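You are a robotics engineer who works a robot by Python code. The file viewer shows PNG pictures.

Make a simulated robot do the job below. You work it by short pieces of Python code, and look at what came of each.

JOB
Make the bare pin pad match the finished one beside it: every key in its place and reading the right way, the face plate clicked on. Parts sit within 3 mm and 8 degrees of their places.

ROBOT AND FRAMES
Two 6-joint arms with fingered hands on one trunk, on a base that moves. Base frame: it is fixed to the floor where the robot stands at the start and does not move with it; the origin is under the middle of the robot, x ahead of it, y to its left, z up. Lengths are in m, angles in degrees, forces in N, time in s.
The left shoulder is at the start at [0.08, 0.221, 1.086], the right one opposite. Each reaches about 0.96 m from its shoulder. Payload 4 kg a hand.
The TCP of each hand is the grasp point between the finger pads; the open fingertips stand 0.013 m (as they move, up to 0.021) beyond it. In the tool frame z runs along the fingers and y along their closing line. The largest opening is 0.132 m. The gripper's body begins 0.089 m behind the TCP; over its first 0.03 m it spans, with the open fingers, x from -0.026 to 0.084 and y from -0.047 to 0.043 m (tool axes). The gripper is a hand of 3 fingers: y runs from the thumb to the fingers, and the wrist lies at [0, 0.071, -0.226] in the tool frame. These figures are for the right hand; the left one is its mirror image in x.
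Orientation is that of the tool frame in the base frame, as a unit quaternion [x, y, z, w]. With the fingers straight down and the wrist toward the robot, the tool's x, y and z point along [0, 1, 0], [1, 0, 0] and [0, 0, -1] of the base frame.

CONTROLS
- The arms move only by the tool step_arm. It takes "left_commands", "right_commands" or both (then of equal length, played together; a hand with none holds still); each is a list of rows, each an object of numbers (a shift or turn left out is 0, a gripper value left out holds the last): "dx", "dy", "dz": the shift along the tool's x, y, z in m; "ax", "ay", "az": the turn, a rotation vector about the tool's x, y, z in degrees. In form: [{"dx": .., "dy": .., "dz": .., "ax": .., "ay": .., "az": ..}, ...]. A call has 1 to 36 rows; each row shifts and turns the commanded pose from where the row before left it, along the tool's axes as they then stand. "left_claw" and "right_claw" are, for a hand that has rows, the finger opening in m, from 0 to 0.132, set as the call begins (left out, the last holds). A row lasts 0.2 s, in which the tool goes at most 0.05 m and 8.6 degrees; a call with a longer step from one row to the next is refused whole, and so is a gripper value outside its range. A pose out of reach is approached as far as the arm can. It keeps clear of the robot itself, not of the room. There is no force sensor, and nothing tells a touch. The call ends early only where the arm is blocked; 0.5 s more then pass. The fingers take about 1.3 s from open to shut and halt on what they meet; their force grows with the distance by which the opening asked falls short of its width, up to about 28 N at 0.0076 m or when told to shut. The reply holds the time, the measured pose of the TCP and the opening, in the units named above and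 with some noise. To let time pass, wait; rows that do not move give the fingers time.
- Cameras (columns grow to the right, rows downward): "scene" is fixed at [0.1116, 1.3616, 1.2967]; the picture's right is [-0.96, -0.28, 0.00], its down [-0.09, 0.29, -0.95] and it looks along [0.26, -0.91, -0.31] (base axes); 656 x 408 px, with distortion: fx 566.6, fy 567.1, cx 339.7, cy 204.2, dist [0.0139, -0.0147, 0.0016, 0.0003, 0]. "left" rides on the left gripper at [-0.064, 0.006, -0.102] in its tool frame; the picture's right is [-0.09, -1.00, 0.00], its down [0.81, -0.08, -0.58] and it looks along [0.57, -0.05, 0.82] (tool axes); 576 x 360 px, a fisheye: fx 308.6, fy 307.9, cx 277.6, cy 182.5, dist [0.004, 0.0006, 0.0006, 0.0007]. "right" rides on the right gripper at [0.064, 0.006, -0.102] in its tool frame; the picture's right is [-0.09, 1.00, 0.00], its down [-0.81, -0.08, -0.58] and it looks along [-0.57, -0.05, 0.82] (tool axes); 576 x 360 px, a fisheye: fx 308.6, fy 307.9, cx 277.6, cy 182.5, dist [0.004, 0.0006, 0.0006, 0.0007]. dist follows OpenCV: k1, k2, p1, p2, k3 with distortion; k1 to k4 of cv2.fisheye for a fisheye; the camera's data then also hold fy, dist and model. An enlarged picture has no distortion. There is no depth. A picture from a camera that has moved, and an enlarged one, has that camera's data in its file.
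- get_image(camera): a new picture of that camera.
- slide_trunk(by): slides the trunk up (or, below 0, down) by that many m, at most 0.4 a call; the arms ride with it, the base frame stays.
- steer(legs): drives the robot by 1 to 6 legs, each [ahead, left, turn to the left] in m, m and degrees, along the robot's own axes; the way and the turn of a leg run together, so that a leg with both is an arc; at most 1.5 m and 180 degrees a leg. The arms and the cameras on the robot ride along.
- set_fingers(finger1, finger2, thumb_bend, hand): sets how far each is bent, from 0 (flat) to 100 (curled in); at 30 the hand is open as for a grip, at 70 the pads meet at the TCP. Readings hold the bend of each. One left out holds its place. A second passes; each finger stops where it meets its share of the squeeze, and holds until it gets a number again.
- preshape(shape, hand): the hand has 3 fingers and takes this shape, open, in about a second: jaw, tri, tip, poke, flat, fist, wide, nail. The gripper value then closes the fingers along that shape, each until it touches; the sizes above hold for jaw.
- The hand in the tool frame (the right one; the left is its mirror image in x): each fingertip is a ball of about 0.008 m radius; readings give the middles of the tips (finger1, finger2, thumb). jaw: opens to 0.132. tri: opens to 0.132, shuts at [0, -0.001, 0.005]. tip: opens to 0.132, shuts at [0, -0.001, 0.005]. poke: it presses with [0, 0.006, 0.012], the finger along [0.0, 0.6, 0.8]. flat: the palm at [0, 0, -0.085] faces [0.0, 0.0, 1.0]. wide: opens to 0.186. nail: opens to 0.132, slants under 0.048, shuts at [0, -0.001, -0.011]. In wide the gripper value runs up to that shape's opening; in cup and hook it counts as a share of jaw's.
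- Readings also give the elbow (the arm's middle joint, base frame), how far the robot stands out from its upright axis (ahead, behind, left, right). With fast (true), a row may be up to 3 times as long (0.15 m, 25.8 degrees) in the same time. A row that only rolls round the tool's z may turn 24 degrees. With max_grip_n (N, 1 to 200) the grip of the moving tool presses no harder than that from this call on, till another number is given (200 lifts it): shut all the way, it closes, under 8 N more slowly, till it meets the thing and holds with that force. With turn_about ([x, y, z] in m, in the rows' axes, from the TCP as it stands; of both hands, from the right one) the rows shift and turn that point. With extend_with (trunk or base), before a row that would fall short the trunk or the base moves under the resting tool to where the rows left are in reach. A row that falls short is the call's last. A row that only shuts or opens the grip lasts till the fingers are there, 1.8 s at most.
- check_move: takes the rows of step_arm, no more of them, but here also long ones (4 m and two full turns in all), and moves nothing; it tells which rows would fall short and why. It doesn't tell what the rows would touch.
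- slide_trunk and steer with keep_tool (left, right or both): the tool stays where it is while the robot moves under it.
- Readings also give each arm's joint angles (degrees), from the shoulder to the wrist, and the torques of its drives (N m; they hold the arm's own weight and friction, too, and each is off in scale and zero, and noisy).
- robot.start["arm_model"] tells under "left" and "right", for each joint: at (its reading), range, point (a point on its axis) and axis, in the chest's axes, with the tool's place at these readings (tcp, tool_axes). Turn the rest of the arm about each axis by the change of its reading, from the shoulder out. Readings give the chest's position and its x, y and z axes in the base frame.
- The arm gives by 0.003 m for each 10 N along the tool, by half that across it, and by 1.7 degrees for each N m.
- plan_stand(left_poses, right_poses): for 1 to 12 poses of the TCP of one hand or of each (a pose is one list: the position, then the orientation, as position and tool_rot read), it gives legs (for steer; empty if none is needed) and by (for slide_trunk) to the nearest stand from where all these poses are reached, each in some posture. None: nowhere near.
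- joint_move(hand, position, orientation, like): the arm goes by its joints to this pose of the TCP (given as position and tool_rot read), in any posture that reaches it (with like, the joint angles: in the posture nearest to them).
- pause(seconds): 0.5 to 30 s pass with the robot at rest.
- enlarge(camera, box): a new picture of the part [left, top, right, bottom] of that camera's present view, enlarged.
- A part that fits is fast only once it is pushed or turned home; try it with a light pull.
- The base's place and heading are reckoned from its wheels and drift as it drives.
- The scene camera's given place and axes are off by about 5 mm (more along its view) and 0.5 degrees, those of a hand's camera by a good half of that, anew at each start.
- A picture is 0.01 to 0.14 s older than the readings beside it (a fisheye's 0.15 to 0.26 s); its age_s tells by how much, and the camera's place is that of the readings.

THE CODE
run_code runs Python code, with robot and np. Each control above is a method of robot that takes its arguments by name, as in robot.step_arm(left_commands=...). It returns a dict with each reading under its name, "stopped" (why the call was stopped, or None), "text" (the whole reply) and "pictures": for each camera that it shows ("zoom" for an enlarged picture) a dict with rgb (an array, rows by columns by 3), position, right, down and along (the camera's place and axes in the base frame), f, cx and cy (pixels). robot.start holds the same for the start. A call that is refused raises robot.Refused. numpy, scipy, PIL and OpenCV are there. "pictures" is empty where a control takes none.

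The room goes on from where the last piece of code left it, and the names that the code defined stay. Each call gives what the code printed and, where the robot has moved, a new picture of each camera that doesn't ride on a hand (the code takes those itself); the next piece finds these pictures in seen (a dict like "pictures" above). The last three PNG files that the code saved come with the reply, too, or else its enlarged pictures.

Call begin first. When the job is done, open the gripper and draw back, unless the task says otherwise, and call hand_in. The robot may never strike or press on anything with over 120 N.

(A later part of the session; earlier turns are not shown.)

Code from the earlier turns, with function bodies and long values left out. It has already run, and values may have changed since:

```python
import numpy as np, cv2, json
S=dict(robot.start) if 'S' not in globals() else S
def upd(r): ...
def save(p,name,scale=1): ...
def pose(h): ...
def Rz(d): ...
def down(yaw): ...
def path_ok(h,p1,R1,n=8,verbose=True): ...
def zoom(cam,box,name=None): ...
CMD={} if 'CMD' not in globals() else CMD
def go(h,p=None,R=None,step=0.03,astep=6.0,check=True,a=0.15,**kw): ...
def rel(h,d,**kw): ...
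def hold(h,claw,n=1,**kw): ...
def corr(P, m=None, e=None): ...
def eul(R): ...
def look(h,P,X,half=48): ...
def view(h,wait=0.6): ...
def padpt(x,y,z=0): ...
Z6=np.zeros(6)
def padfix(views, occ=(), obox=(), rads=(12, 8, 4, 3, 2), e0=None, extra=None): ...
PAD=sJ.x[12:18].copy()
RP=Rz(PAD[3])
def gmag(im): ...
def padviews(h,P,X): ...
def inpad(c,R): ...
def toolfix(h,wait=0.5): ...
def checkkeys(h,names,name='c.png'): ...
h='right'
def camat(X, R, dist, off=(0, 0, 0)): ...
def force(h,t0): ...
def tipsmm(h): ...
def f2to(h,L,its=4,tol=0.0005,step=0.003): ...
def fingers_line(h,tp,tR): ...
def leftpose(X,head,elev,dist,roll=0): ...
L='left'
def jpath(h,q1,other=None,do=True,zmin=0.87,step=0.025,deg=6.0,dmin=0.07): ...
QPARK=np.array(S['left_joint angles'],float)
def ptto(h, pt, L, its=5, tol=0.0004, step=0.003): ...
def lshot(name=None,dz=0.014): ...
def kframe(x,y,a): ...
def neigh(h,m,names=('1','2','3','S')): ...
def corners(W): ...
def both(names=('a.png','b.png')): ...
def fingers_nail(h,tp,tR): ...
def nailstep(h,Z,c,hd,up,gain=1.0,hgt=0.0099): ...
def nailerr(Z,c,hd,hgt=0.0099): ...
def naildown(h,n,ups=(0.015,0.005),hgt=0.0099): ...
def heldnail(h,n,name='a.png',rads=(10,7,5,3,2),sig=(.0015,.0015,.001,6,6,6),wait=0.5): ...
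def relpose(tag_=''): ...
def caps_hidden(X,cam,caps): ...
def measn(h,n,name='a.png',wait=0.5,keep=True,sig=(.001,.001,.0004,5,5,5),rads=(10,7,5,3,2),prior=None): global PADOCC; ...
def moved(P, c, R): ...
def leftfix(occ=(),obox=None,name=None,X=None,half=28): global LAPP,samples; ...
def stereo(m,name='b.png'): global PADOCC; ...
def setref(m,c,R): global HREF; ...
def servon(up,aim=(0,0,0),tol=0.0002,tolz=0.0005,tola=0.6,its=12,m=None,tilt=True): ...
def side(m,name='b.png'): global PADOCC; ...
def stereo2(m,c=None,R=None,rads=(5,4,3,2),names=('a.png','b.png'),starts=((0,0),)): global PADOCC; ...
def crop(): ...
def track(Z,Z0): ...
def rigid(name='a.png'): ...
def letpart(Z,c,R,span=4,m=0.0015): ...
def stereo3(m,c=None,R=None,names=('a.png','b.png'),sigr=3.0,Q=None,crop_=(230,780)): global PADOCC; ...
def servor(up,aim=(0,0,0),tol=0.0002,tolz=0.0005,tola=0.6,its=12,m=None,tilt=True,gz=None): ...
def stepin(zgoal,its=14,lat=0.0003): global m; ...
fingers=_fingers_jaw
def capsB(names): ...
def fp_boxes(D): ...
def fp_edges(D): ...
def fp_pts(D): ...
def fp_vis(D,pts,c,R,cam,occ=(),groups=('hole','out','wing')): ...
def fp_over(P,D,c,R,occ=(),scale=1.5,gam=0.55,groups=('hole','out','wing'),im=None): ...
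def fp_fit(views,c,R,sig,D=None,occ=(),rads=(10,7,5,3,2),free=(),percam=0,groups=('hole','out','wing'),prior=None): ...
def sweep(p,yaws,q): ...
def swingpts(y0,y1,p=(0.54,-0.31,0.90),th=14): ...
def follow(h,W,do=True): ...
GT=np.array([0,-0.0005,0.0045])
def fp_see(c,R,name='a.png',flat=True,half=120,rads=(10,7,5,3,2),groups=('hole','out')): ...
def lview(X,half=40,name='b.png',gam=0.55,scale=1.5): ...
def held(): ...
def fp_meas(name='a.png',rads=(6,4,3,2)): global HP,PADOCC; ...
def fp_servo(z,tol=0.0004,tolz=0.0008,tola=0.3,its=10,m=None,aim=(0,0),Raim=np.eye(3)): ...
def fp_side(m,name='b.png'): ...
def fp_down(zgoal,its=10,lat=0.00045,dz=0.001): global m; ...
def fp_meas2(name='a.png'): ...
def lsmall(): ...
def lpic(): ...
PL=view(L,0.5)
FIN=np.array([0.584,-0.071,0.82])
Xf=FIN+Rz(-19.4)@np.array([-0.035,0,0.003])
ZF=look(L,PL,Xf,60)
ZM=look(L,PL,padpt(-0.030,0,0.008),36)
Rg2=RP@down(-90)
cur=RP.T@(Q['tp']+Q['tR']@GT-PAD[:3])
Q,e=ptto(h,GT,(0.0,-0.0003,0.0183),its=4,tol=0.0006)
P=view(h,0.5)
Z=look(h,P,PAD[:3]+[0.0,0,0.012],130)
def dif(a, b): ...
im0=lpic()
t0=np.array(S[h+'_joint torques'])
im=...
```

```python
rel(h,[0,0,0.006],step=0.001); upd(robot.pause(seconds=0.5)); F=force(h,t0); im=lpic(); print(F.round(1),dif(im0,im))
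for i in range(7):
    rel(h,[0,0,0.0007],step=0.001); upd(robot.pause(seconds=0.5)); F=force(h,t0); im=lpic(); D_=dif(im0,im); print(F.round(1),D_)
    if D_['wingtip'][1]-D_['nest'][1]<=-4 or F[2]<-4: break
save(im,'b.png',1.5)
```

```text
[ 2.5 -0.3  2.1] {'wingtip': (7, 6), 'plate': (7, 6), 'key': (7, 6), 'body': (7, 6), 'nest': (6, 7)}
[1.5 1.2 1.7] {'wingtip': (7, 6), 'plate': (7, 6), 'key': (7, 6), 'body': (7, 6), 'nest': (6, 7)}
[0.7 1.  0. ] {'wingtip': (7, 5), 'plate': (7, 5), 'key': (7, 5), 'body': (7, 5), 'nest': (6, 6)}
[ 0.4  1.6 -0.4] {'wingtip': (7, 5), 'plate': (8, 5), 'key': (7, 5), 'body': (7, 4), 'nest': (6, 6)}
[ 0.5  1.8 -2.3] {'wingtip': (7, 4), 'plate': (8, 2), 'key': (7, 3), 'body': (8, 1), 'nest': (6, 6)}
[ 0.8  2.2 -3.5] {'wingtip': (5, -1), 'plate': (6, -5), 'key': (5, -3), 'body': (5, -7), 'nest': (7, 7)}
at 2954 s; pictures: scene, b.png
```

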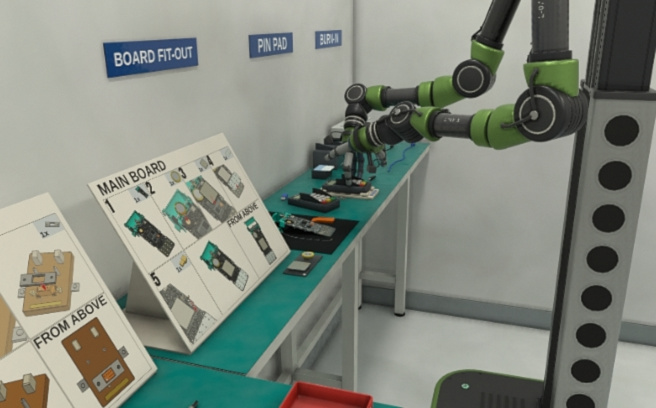

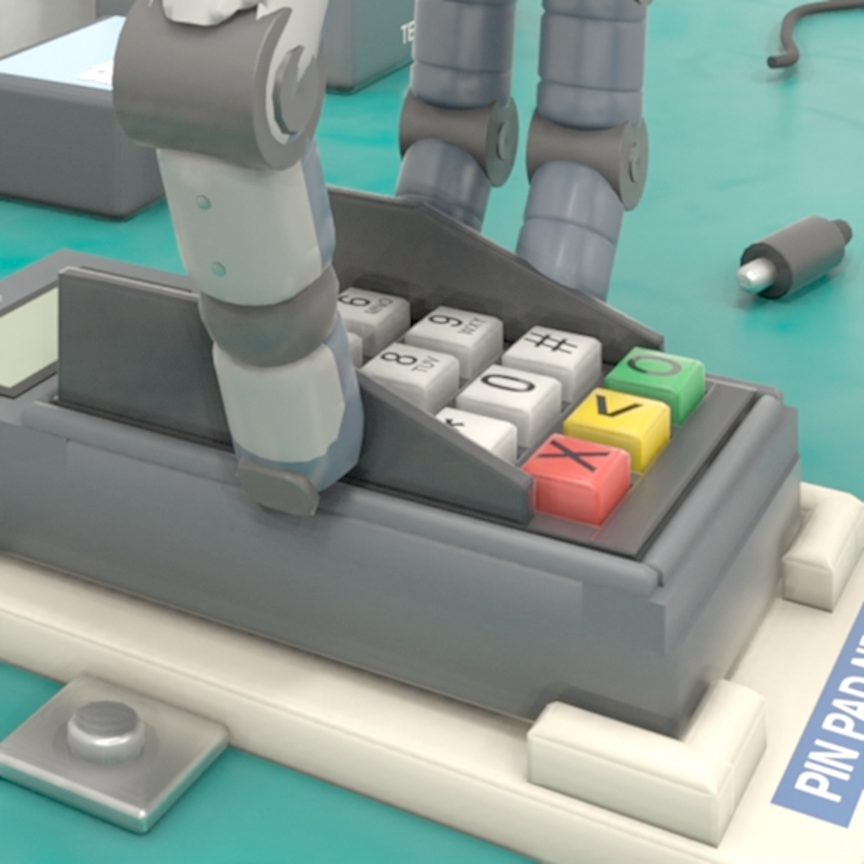

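```python
for dz in (-0.002,-0.002,-0.001):
    rel(h,[0,0,dz],step=0.001); upd(robot.pause(seconds=0.5)); F=force(h,t0); im=lpic(); print(F.round(1),dif(im0,im))
hold(h,0.076,max_grip_n=200); upd(robot.pause(seconds=0.7)); print(tipsmm(h))
rel(h,[0,0,0.04],step=0.005); im=lpic(); print(dif(im0,im)); save(im,'b.png',1.5)
R=RP@down(-90); go(h,camat(PAD[:3]+[0,0,0.012],R,0.18),R,step=0.01,astep=3,right_claw=0.1)
checkkeys(h,'123456789SC','a.png')
P=view(h,0.5); V=padviews(h,P,PAD[:3]); occ=fingers(h,P['tp'],P['tR']); e,qp=padfix(V,occ); Z=corr(V[0],Z6,e)
c,R_,q=fp_fit([Z],PAD[:3]+[0,0,0.0063],RP,np.array([.001,.001,.001,2,2,2]),occ=occ,rads=(5,3,2),groups=('wing',)); lp,Rp=inpad(c,R_); print('plate',lp*1e3,eul(Rp),q['inl'],'pad err',e[:3]*1e3)
```

```text
[-0.6  2.4  0.4] {'wingtip': (3, 4), 'plate': (3, 4), 'key': (3, 4), 'body': (3, 4), 'nest': (6, 6)}
[-1.1  1.1  6. ] {'wingtip': (2, 0), 'plate': (1, -1), 'key': (2, -1), 'body': (1, -2), 'nest': (4, 0)}
[-1.8  1.2  8.9] {'wingtip': (1, 0), 'plate': (0, -1), 'key': (1, 0), 'body': (0, -1), 'nest': (4, 1)}
[[11.7, 46.2, 5.7], [-11.4, 45.3, 5.6], [1.2, -48.3, 3.5]]
{'wingtip': (2, -1), 'plate': (2, -1), 'key': (2, -1), 'body': (2, -1), 'nest': (5, 1)}
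  1 off [-0.14  0.43] yaw 0.0 ncc 0.97
  2 off [-0.22  0.25] yaw 0.0 ncc 0.97
  3 off [-0.22  0.13] yaw 0.0 ncc 0.98
  4 off [-0.34  0.46] yaw 0.2 ncc 0.96
  5 off [-0.35  0.31] yaw 0.0 ncc 0.97
  6 off [-0.35 -0.05] yaw -0.2 ncc 0.95
  7 off [-0.45  0.31] yaw -0.2 ncc 0.93
  8 off [-0.49  0.37] yaw 0.0 ncc 0.97
  9 off [-0.53  0.24] yaw 0.0 ncc 0.97
  S off [-0.62  0.23] yaw 0.0 ncc 0.83
  C off [-0.83  0.26] yaw 0.0 ncc 0.68
  pad 1.0 268
plate [0.7866 0.043  7.2494] [-0.0979 -0.5187  0.725 ] 0.79 pad err [ 0.4956 -0.153   0.2811]
at 2966 s; pictures: scene, b.png, a.png
```

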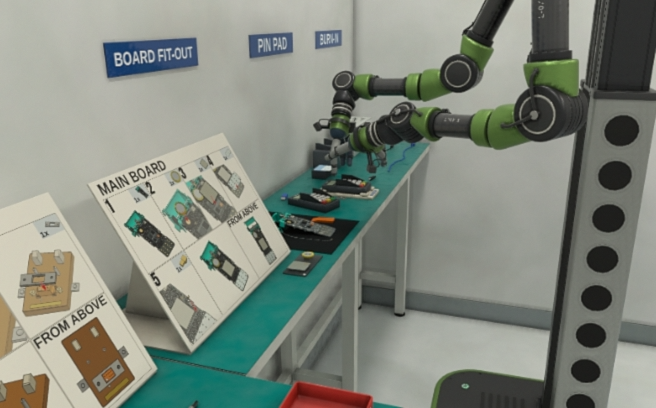

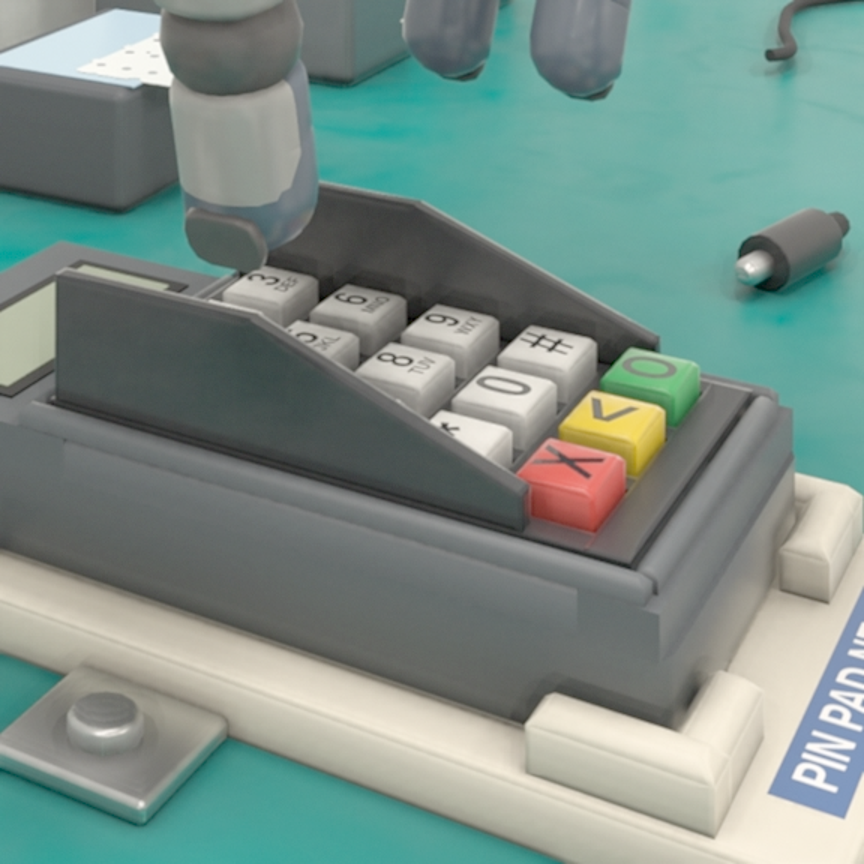

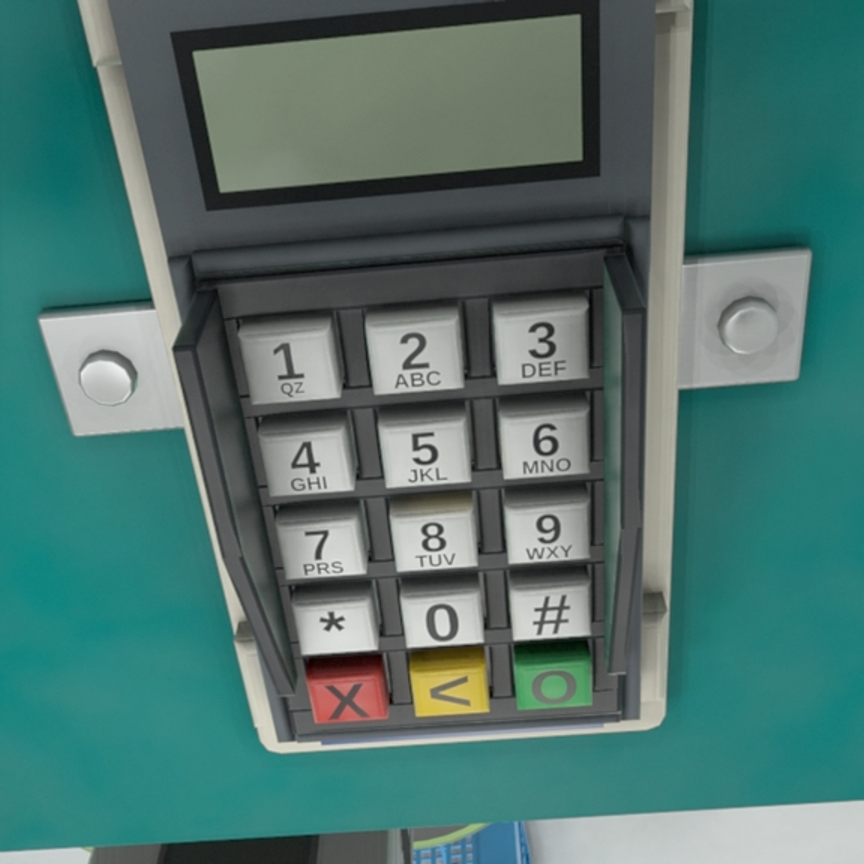

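```python
rel('left',[-0.025,0.045,0.01],step=0.015); jpath('left',QPARK)
print(pose('left')[0])
R=Rz(-8)@down(-90); go(h,np.array([0.585,-0.15,0.945]),R,step=0.015,astep=3)
P=view(h,0.6); save((255*(P['rgb']/255.)**0.7),'a.png',2)
Z1=look(h,P,FIN+[0.005,0,0.005],80); Z2=look(h,P,PAD[:3]+[0.01,0,0.01],80)
save(np.hstack([(255*(Z['rgb']/255.)**0.6) for Z in (Z1,Z2)]),'b.png',1.2)
```

```text
jpath 22 lo [ 0.2902 -0.0495  0.9466] hi [0.5805 0.4992 1.2948] to other hand 0.192
[0.3994 0.4208 1.0705]
at 2975 s; pictures: scene, a.png, b.png
```

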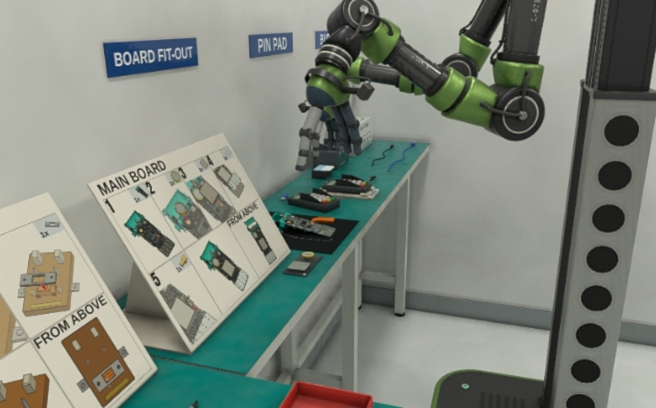

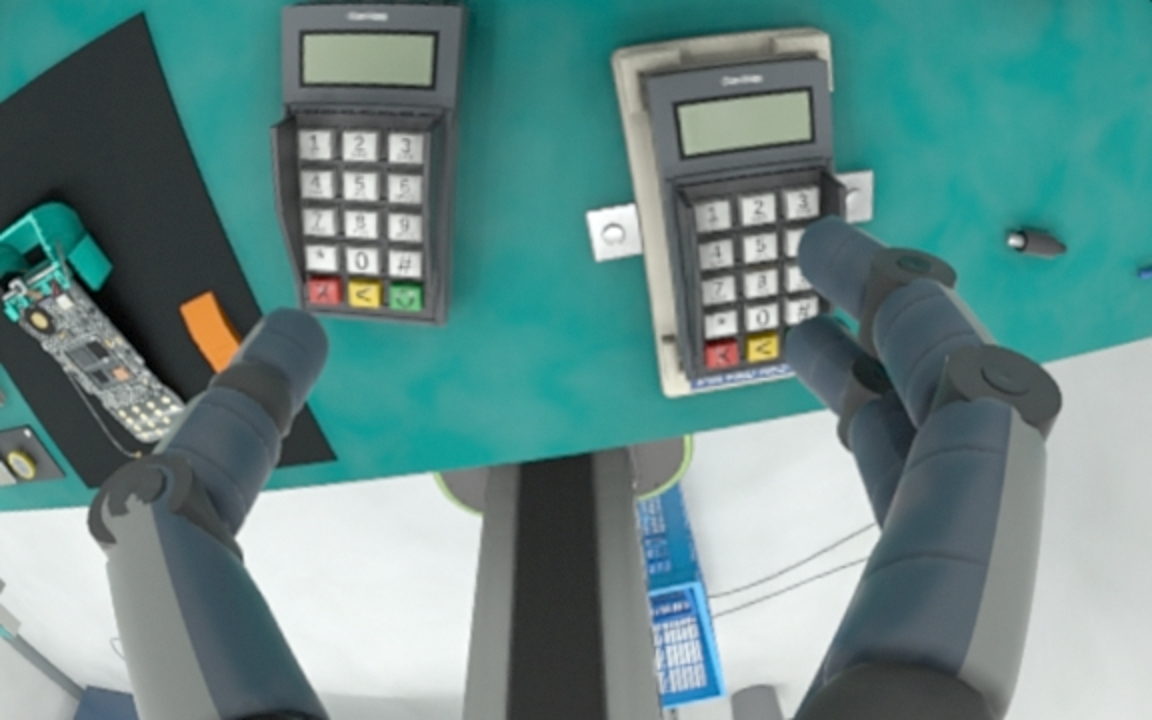

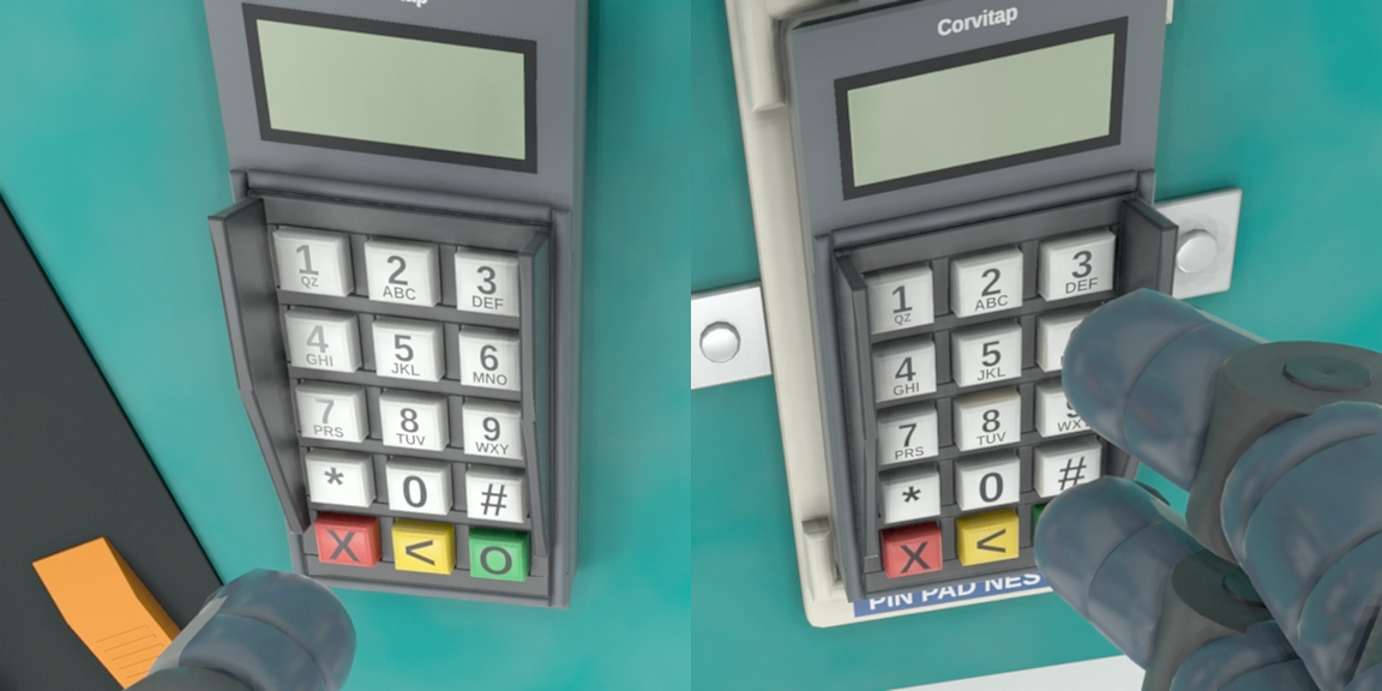

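```python
R=down(-110); go(h,np.array([0.55,-0.22,0.99]),R,step=0.02,astep=3,right_claw=0.13)
P=view(h,0.6); Z=look(h,P,PAD[:3]+[0.025,0.06,0.0],120); save((255*(Z['rgb']/255.)**0.65),'a.png',1.6)
p=np.array([0.42,-0.33,1.04]); R=down(-140); print(path_ok(h,p,R)); go(h,p,R,step=0.02,astep=3)
upd(robot.pause(seconds=2)); print(pose('right')[0],pose('left')[0],S['right_finger_gap'],S['left_finger_gap'])
Zs=zoom('scene',[270,140,420,260]); save(Zs,'b.png',1.3)
```

```text
True
[ 0.421  -0.3299  1.0386] [0.4009 0.42   1.0702] 0.1308 0.1318
at 2982 s; pictures: scene, a.png, b.png
```

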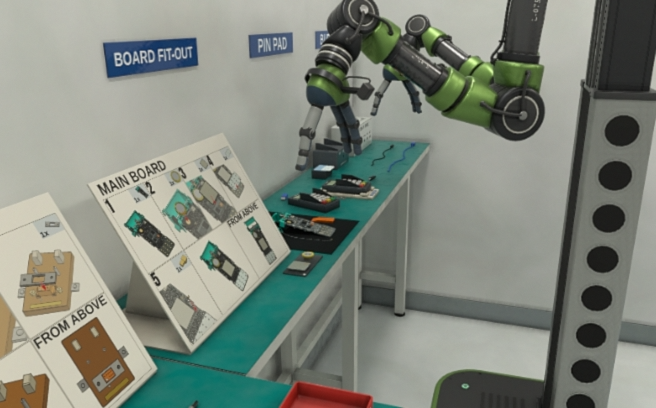

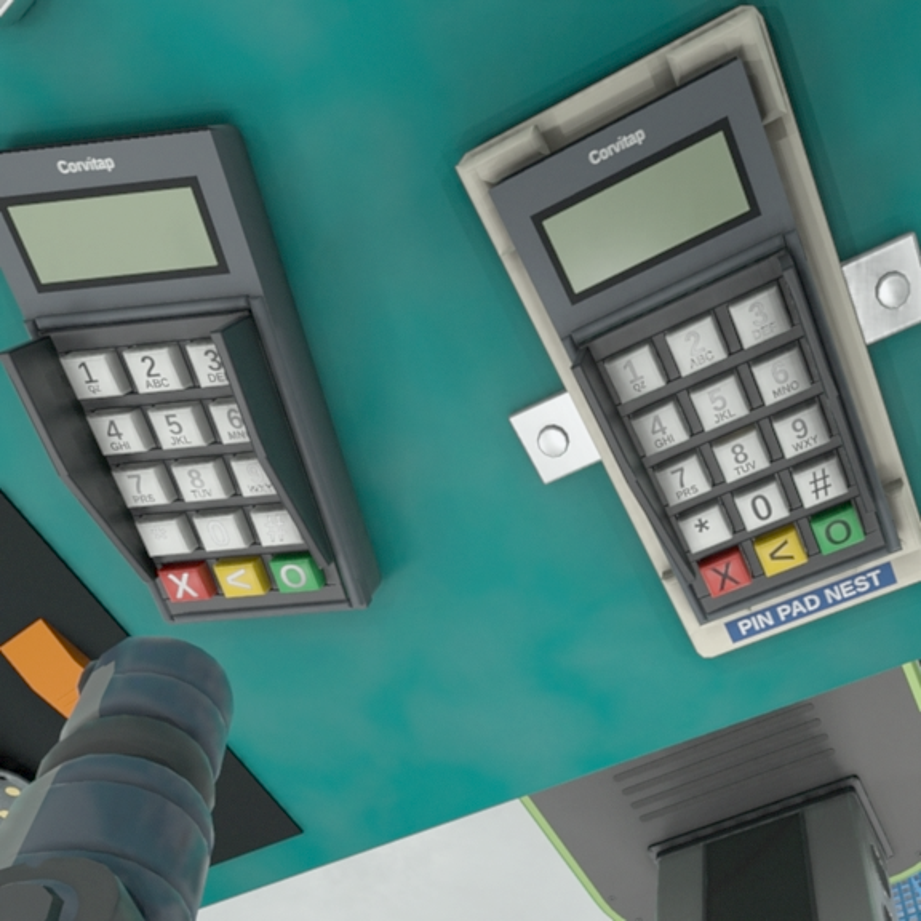

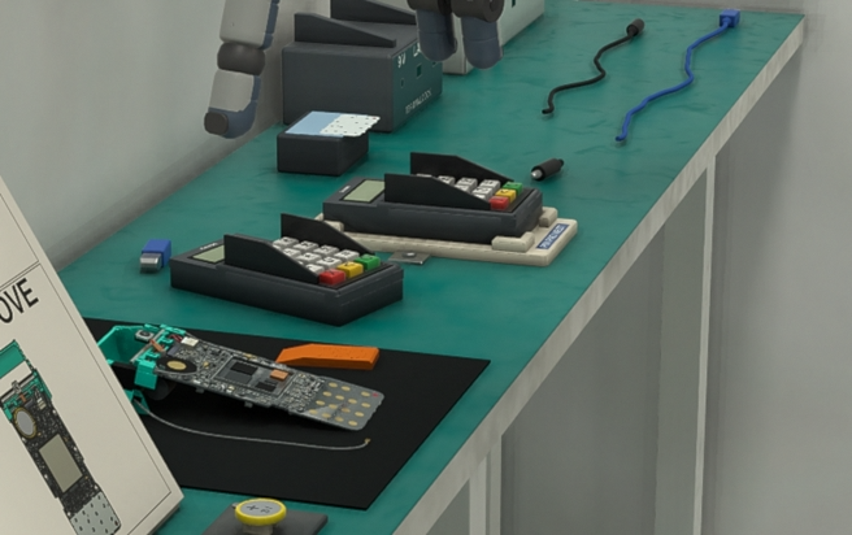

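Request:
hand_in()

```text
Handed in.
```

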